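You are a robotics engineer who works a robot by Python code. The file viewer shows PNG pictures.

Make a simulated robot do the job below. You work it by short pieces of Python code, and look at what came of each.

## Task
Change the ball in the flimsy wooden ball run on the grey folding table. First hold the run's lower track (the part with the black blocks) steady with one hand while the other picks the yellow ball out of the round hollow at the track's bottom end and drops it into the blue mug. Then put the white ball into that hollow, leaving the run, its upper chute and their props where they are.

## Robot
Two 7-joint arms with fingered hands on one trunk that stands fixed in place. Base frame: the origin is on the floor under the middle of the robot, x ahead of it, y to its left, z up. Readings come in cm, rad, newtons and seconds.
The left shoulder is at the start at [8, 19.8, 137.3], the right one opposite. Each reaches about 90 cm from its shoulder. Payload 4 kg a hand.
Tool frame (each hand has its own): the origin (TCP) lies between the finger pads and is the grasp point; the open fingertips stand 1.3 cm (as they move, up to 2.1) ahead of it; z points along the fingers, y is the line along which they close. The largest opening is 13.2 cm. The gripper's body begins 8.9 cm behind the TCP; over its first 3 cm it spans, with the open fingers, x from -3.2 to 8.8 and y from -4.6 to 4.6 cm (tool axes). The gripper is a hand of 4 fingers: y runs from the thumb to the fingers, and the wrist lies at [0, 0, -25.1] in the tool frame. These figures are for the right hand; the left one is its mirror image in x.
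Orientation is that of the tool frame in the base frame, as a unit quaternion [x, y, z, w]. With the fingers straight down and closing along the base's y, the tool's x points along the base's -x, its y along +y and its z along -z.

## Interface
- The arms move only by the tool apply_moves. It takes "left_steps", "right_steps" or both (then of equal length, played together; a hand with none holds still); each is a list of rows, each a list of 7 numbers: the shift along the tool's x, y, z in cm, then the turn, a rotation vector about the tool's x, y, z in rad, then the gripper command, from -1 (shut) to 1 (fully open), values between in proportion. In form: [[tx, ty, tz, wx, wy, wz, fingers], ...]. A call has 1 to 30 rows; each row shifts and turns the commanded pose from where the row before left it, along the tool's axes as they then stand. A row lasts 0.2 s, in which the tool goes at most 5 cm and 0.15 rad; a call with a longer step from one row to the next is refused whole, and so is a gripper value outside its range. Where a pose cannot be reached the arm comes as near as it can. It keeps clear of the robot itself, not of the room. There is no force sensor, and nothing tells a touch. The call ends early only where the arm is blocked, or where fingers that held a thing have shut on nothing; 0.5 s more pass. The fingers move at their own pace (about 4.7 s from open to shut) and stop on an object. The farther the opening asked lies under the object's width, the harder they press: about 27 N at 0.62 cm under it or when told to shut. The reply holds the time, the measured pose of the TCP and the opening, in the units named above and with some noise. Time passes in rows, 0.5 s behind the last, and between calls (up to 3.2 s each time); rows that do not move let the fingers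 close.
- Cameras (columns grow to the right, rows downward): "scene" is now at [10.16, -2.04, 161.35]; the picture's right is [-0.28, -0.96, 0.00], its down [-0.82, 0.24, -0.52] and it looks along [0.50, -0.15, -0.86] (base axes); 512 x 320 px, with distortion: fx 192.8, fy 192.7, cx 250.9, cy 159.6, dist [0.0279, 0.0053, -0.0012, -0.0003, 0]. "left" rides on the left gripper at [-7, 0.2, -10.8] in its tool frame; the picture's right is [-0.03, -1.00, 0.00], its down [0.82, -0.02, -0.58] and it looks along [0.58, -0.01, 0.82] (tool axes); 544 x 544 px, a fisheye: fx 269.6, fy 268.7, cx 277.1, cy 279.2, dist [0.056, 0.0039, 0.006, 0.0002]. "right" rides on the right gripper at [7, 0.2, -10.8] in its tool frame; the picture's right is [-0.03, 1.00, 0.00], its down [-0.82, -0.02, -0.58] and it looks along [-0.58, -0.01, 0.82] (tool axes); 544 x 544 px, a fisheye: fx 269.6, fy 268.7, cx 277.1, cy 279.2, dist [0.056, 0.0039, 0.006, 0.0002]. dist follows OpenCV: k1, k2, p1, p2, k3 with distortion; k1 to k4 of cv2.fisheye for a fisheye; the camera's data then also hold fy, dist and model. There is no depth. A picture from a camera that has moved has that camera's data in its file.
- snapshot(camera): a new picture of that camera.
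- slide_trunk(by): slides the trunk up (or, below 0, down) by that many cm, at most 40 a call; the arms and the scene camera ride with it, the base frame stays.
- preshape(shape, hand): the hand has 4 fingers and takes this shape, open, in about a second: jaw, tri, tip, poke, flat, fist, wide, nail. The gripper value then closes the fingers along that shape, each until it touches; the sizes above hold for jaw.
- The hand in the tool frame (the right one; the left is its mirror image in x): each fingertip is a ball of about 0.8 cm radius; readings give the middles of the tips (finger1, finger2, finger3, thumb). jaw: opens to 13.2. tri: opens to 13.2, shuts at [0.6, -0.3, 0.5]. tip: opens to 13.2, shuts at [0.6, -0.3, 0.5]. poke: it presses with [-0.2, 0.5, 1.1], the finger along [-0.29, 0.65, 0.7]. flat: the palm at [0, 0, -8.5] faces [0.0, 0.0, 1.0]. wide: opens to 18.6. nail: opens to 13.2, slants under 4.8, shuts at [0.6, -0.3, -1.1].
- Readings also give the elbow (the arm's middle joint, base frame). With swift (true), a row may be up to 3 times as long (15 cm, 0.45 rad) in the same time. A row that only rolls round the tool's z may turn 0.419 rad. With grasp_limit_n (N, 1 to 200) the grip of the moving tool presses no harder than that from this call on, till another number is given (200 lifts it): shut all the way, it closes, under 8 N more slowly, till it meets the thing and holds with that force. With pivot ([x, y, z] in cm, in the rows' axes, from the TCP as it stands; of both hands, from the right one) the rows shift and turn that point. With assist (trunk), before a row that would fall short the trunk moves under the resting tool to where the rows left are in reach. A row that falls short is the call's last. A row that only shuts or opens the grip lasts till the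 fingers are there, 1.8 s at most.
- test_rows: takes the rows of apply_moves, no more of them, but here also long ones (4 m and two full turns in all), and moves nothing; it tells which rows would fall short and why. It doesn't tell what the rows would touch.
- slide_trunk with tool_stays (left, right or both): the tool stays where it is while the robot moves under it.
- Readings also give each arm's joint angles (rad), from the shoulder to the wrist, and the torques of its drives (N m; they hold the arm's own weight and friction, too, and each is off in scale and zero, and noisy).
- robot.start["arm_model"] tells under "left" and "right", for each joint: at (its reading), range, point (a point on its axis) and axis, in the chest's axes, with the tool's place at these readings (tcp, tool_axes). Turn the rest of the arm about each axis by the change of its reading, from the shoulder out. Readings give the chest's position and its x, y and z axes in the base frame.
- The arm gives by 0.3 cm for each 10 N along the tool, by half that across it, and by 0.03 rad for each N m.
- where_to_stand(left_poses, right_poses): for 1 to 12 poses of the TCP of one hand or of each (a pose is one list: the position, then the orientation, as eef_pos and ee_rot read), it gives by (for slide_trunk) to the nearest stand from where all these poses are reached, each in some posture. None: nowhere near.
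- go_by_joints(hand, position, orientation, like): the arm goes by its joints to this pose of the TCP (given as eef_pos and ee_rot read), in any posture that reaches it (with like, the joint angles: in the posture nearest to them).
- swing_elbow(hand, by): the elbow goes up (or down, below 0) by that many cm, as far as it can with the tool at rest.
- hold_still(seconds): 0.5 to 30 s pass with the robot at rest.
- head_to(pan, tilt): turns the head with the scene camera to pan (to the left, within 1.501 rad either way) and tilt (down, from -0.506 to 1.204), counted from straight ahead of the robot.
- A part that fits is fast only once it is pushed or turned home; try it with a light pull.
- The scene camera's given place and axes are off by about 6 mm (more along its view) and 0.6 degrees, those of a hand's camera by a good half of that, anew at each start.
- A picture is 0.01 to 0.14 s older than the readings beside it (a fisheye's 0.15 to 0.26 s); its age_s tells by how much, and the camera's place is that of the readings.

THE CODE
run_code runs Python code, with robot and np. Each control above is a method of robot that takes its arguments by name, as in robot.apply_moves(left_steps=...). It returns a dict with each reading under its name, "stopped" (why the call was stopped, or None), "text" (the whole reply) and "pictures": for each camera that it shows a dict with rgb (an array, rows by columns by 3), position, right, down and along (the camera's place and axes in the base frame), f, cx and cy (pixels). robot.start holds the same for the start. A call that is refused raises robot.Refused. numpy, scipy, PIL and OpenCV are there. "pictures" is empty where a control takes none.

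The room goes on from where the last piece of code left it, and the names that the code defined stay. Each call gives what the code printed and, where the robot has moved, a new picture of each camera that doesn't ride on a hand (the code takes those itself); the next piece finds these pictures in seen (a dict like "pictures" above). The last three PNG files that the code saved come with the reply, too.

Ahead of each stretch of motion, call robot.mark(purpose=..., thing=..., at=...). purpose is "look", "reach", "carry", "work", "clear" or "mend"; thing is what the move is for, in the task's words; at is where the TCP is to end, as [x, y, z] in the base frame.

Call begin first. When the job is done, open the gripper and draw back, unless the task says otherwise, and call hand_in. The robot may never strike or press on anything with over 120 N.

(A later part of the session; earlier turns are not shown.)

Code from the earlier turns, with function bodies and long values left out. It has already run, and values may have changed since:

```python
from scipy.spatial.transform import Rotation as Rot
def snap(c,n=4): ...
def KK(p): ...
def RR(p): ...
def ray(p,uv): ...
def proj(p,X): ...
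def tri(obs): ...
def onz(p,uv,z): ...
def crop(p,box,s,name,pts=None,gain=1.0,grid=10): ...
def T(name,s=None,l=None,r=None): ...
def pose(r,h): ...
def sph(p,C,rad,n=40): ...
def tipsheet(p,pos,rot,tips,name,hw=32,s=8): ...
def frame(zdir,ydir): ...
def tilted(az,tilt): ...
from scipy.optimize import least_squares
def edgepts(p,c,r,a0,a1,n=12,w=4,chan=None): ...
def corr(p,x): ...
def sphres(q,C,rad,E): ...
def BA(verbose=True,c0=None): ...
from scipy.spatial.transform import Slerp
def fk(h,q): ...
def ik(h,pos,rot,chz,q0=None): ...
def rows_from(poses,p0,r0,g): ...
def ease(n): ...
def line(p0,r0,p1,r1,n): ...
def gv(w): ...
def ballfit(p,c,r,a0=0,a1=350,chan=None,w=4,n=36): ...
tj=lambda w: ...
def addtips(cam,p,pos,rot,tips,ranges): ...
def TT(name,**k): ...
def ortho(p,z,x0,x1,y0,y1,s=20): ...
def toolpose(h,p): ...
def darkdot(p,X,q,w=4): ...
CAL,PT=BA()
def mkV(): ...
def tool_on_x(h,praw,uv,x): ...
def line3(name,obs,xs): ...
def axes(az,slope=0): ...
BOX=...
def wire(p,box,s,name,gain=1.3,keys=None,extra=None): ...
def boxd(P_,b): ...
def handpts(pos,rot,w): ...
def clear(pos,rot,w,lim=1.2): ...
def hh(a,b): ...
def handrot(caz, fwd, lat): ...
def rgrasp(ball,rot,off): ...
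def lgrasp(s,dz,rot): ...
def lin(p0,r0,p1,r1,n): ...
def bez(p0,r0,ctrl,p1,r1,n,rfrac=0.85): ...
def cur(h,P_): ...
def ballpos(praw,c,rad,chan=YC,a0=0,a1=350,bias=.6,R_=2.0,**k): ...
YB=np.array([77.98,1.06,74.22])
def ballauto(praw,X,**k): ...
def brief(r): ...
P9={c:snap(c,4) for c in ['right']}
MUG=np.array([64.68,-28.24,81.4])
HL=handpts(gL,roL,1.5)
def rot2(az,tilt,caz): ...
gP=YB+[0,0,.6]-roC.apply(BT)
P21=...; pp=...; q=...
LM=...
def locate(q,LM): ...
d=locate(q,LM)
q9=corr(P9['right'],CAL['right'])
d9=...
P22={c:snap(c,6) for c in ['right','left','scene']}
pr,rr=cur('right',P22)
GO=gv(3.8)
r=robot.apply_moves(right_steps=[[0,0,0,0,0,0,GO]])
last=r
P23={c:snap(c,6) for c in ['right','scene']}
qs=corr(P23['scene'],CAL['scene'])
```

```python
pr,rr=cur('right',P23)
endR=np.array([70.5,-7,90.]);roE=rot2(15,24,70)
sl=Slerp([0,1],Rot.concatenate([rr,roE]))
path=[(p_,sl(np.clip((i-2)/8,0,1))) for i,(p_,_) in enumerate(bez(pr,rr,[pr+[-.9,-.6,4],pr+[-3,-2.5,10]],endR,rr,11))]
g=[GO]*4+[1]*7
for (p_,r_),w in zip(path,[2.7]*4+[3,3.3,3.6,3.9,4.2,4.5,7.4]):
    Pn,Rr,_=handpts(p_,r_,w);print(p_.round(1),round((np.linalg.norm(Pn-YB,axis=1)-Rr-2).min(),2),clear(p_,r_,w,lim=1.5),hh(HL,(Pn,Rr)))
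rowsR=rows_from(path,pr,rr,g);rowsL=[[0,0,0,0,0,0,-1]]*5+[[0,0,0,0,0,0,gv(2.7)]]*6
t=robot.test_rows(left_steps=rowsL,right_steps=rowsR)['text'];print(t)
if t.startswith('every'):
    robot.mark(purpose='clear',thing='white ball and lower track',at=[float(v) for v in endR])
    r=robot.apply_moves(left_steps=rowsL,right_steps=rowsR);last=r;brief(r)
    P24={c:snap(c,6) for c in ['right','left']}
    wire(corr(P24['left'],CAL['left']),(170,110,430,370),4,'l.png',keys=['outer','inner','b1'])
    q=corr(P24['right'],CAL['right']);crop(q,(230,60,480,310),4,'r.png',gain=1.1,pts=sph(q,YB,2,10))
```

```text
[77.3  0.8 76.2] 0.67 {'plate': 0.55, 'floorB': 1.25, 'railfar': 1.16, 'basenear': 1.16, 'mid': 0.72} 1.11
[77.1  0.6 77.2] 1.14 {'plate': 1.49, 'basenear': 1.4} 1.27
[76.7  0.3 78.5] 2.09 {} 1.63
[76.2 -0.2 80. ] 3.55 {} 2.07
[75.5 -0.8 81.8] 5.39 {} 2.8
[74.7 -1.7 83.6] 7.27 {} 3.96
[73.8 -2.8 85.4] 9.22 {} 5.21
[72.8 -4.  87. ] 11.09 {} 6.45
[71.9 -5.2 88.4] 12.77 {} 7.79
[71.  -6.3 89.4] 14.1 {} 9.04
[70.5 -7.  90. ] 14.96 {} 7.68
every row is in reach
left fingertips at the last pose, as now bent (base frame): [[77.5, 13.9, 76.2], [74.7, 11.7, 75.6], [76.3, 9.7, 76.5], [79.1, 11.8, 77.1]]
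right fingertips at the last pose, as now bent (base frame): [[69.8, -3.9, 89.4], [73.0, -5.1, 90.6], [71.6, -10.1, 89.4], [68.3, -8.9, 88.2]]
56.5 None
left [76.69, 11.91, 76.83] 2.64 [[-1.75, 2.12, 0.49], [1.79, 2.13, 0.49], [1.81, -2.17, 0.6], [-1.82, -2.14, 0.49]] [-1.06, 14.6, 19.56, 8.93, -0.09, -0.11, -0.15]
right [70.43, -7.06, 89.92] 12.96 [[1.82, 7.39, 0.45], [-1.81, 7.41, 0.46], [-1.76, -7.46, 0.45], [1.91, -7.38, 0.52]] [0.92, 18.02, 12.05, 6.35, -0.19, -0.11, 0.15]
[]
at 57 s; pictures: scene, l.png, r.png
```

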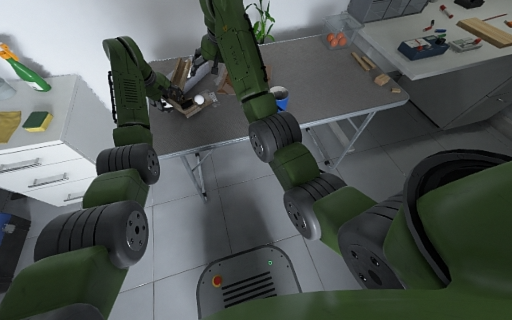

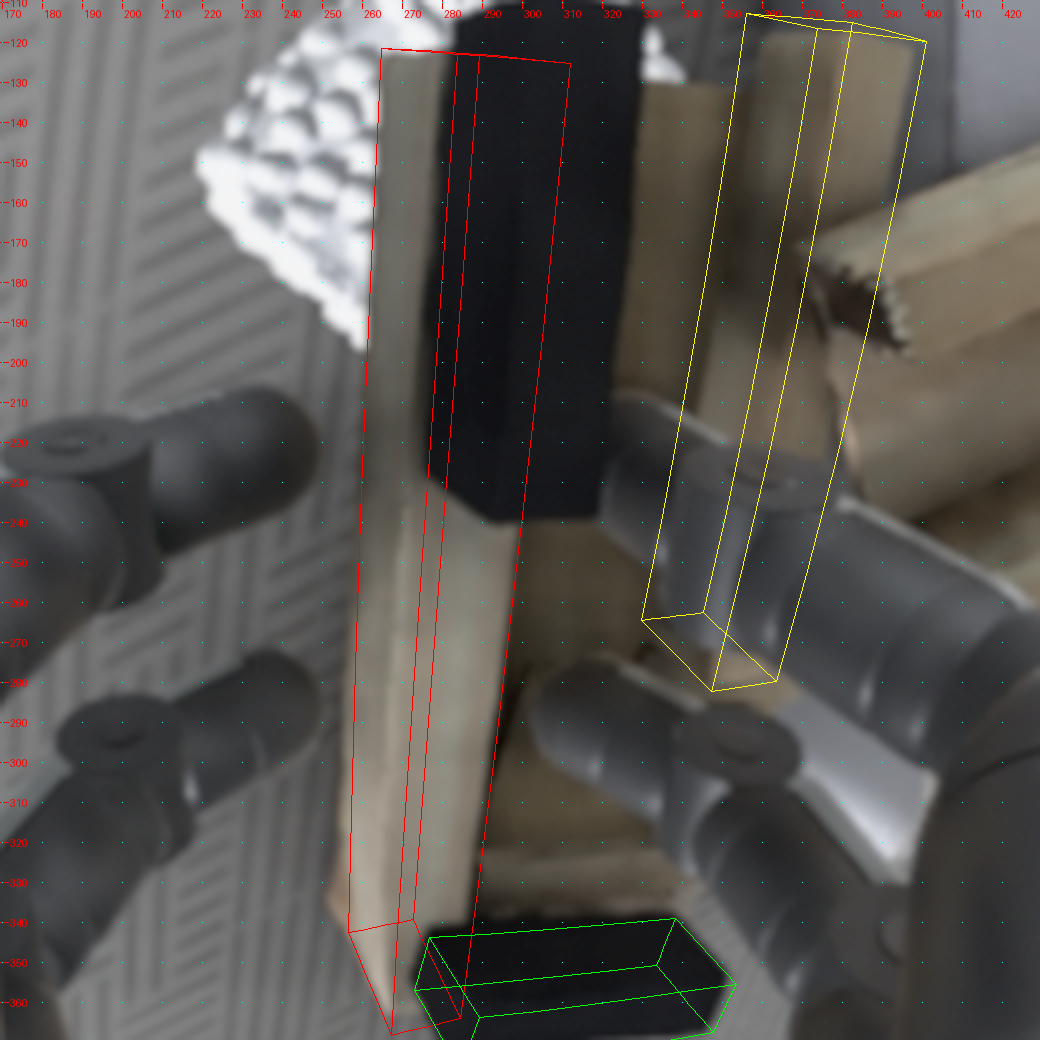

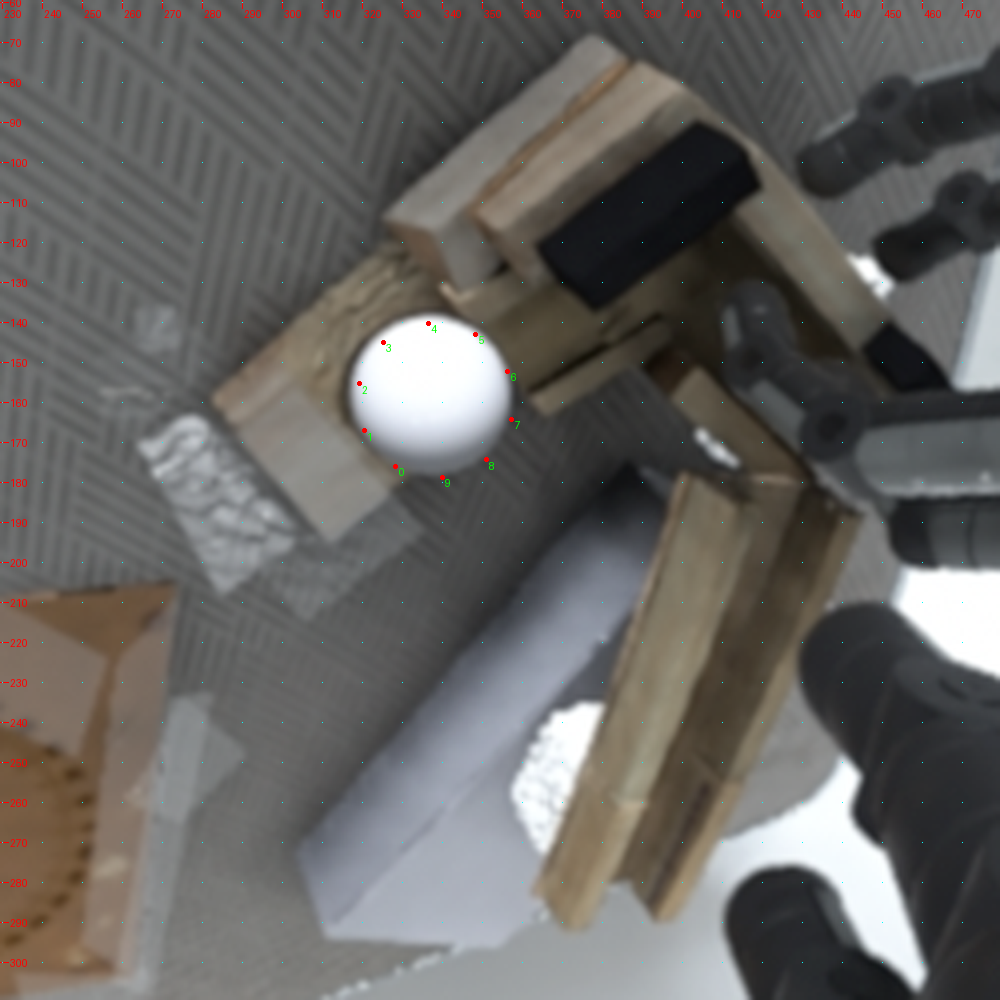

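```python
pl,rl=cur('left',P24);endL=np.array([71.5,16,92.])
path=bez(pl,rl,[pl+[-.2,-.1,5.5],pl+[-1,.6,11]],endL,rl,11)
g=[gv(2.7)]*4+[1]*7
for (p_,r_),w in zip(path,[2.15]*4+[3,3.5,4,5,6,7,7.4]): print(p_.round(1),clear(p_,r_,w,lim=1.5))
rows=rows_from(path,pl,rl,g);t=robot.test_rows(left_steps=rows)['text'];print(t)
if t.startswith('every'):
    robot.mark(purpose='clear',thing='lower track',at=[float(v) for v in endL])
    r=robot.apply_moves(left_steps=rows);last=r;brief(r)
    P25={c:snap(c,6) for c in ['right','left','scene']}
    del BOX['mug']
    wire(corr(P25['left'],CAL['left']),(230,40,500,280),4,'l.png',keys=['outer','b2','inner','b1','chute','plate'])
    crop(P25['right'],(0,0,544,544),2,'r.png',gain=1.2,grid=50)
    crop(corr(P25['scene'],CAL['scene']),(140,30,320,150),7,'s.png',gain=1.3,pts=[YB,MUG])
```

```text
[76.6 11.9 77.6] {'outer': 0.65, 'floorA': 0.98, 'b2': 0.43, 'inner': 1.42, 'chute': 1.2, 'foil': 1.37, 'lip': 0.91}
[76.5 11.9 78.8] {'outer': 0.78, 'b2': 0.42, 'lip': 1.49}
[76.4 12.  80.3] {'b2': 1.19}
[76.2 12.1 82.1] {}
[75.8 12.4 84. ] {}
[75.3 12.8 85.8] {}
[74.6 13.4 87.6] {}
[73.7 14.1 89.1] {}
[72.9 14.9 90.4] {}
[72.1 15.5 91.4] {}
[71.5 16.  92. ] {}
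every row is in reach
left fingertips at the last pose, as now bent (base frame): [[71.8, 18.6, 91.0], [69.1, 16.3, 90.5], [71.7, 13.1, 91.8], [74.3, 15.5, 92.5]]
59.2 None
left [71.57, 15.94, 91.78] 13.19 [[-1.82, 7.47, 0.59], [1.76, 7.39, 0.5], [1.78, -7.42, 0.5], [-1.83, -7.41, 0.66]] [-1.09, 13.79, 18.04, 7.41, -0.09, 0.0, -0.16]
right [70.42, -6.98, 90.03] 12.96 [[1.82, 7.39, 0.45], [-1.81, 7.41, 0.46], [-1.76, -7.46, 0.45], [1.91, -7.38, 0.52]] [0.85, 17.6, 12.06, 6.46, -0.15, -0.19, 0.19]
[]
at 59 s; pictures: scene, l.png, r.png, s.png
```

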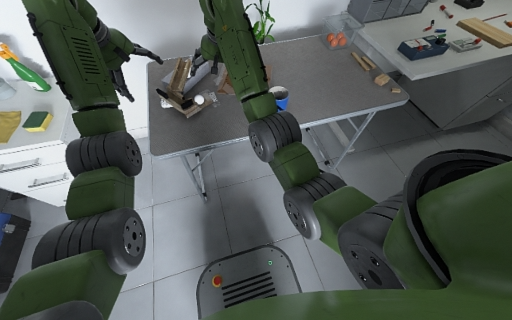

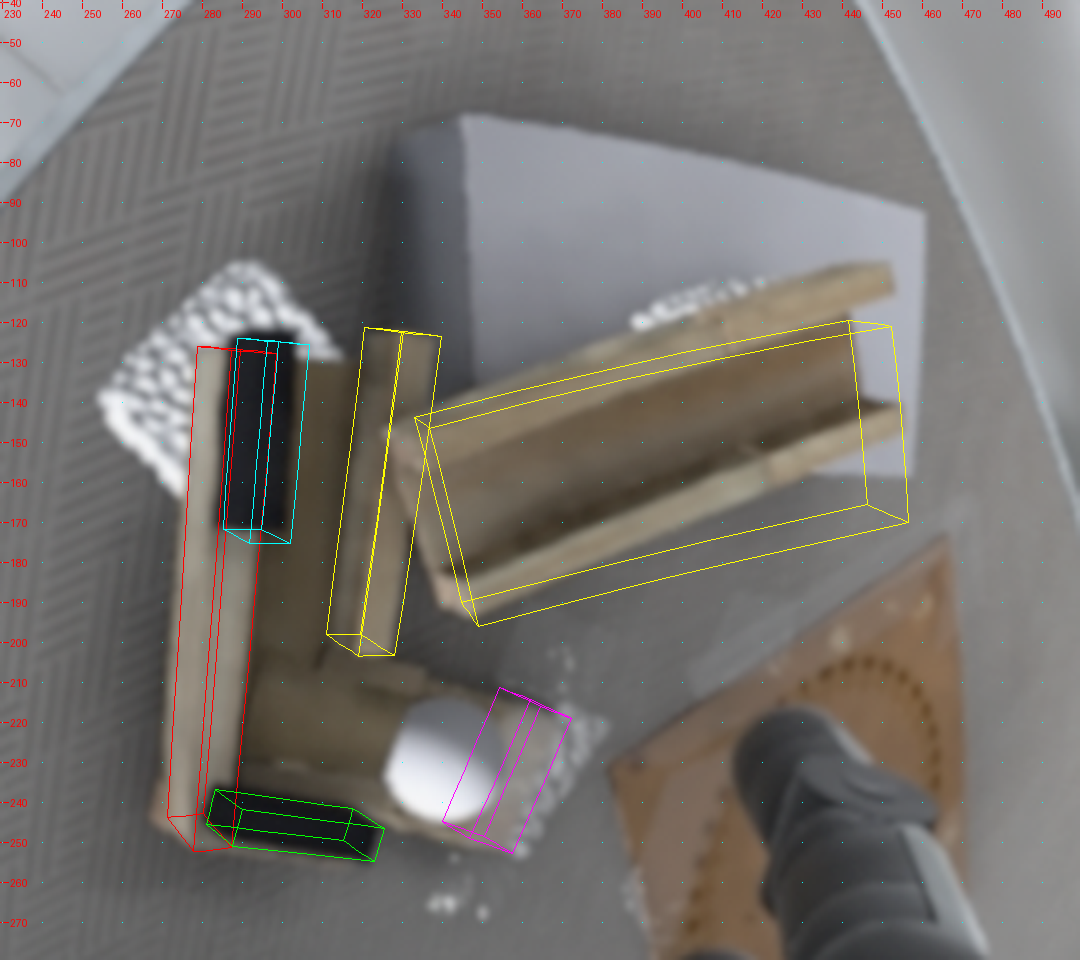

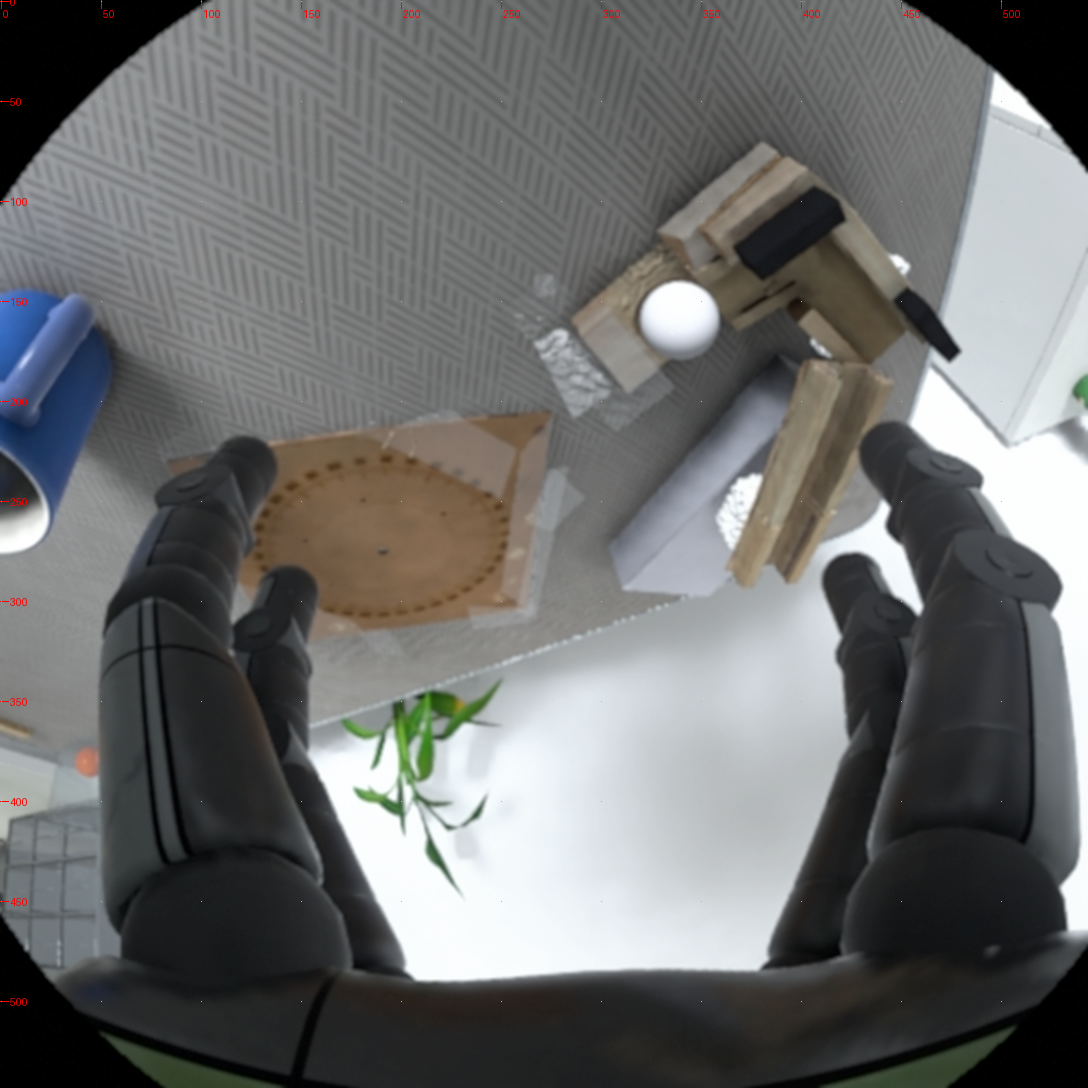

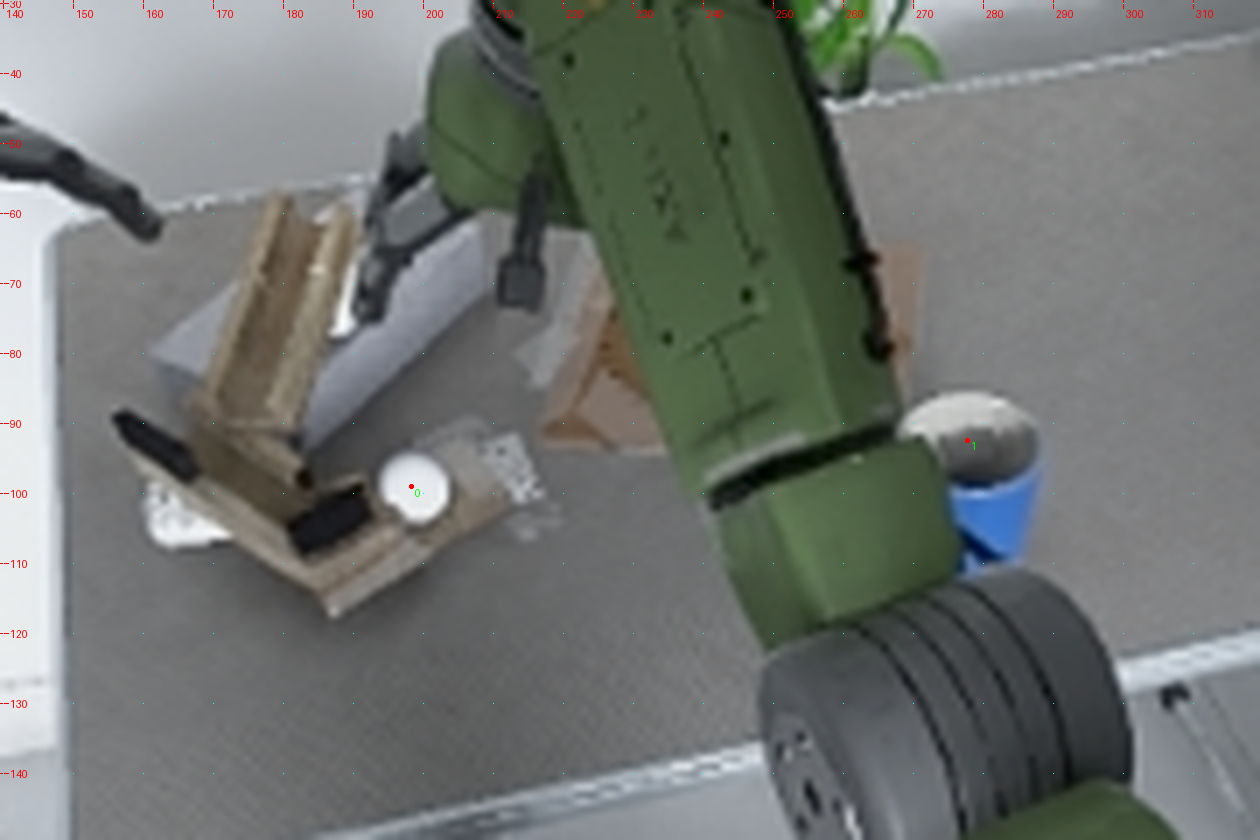

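Request:
hand_in()

```text
Handed in.
```

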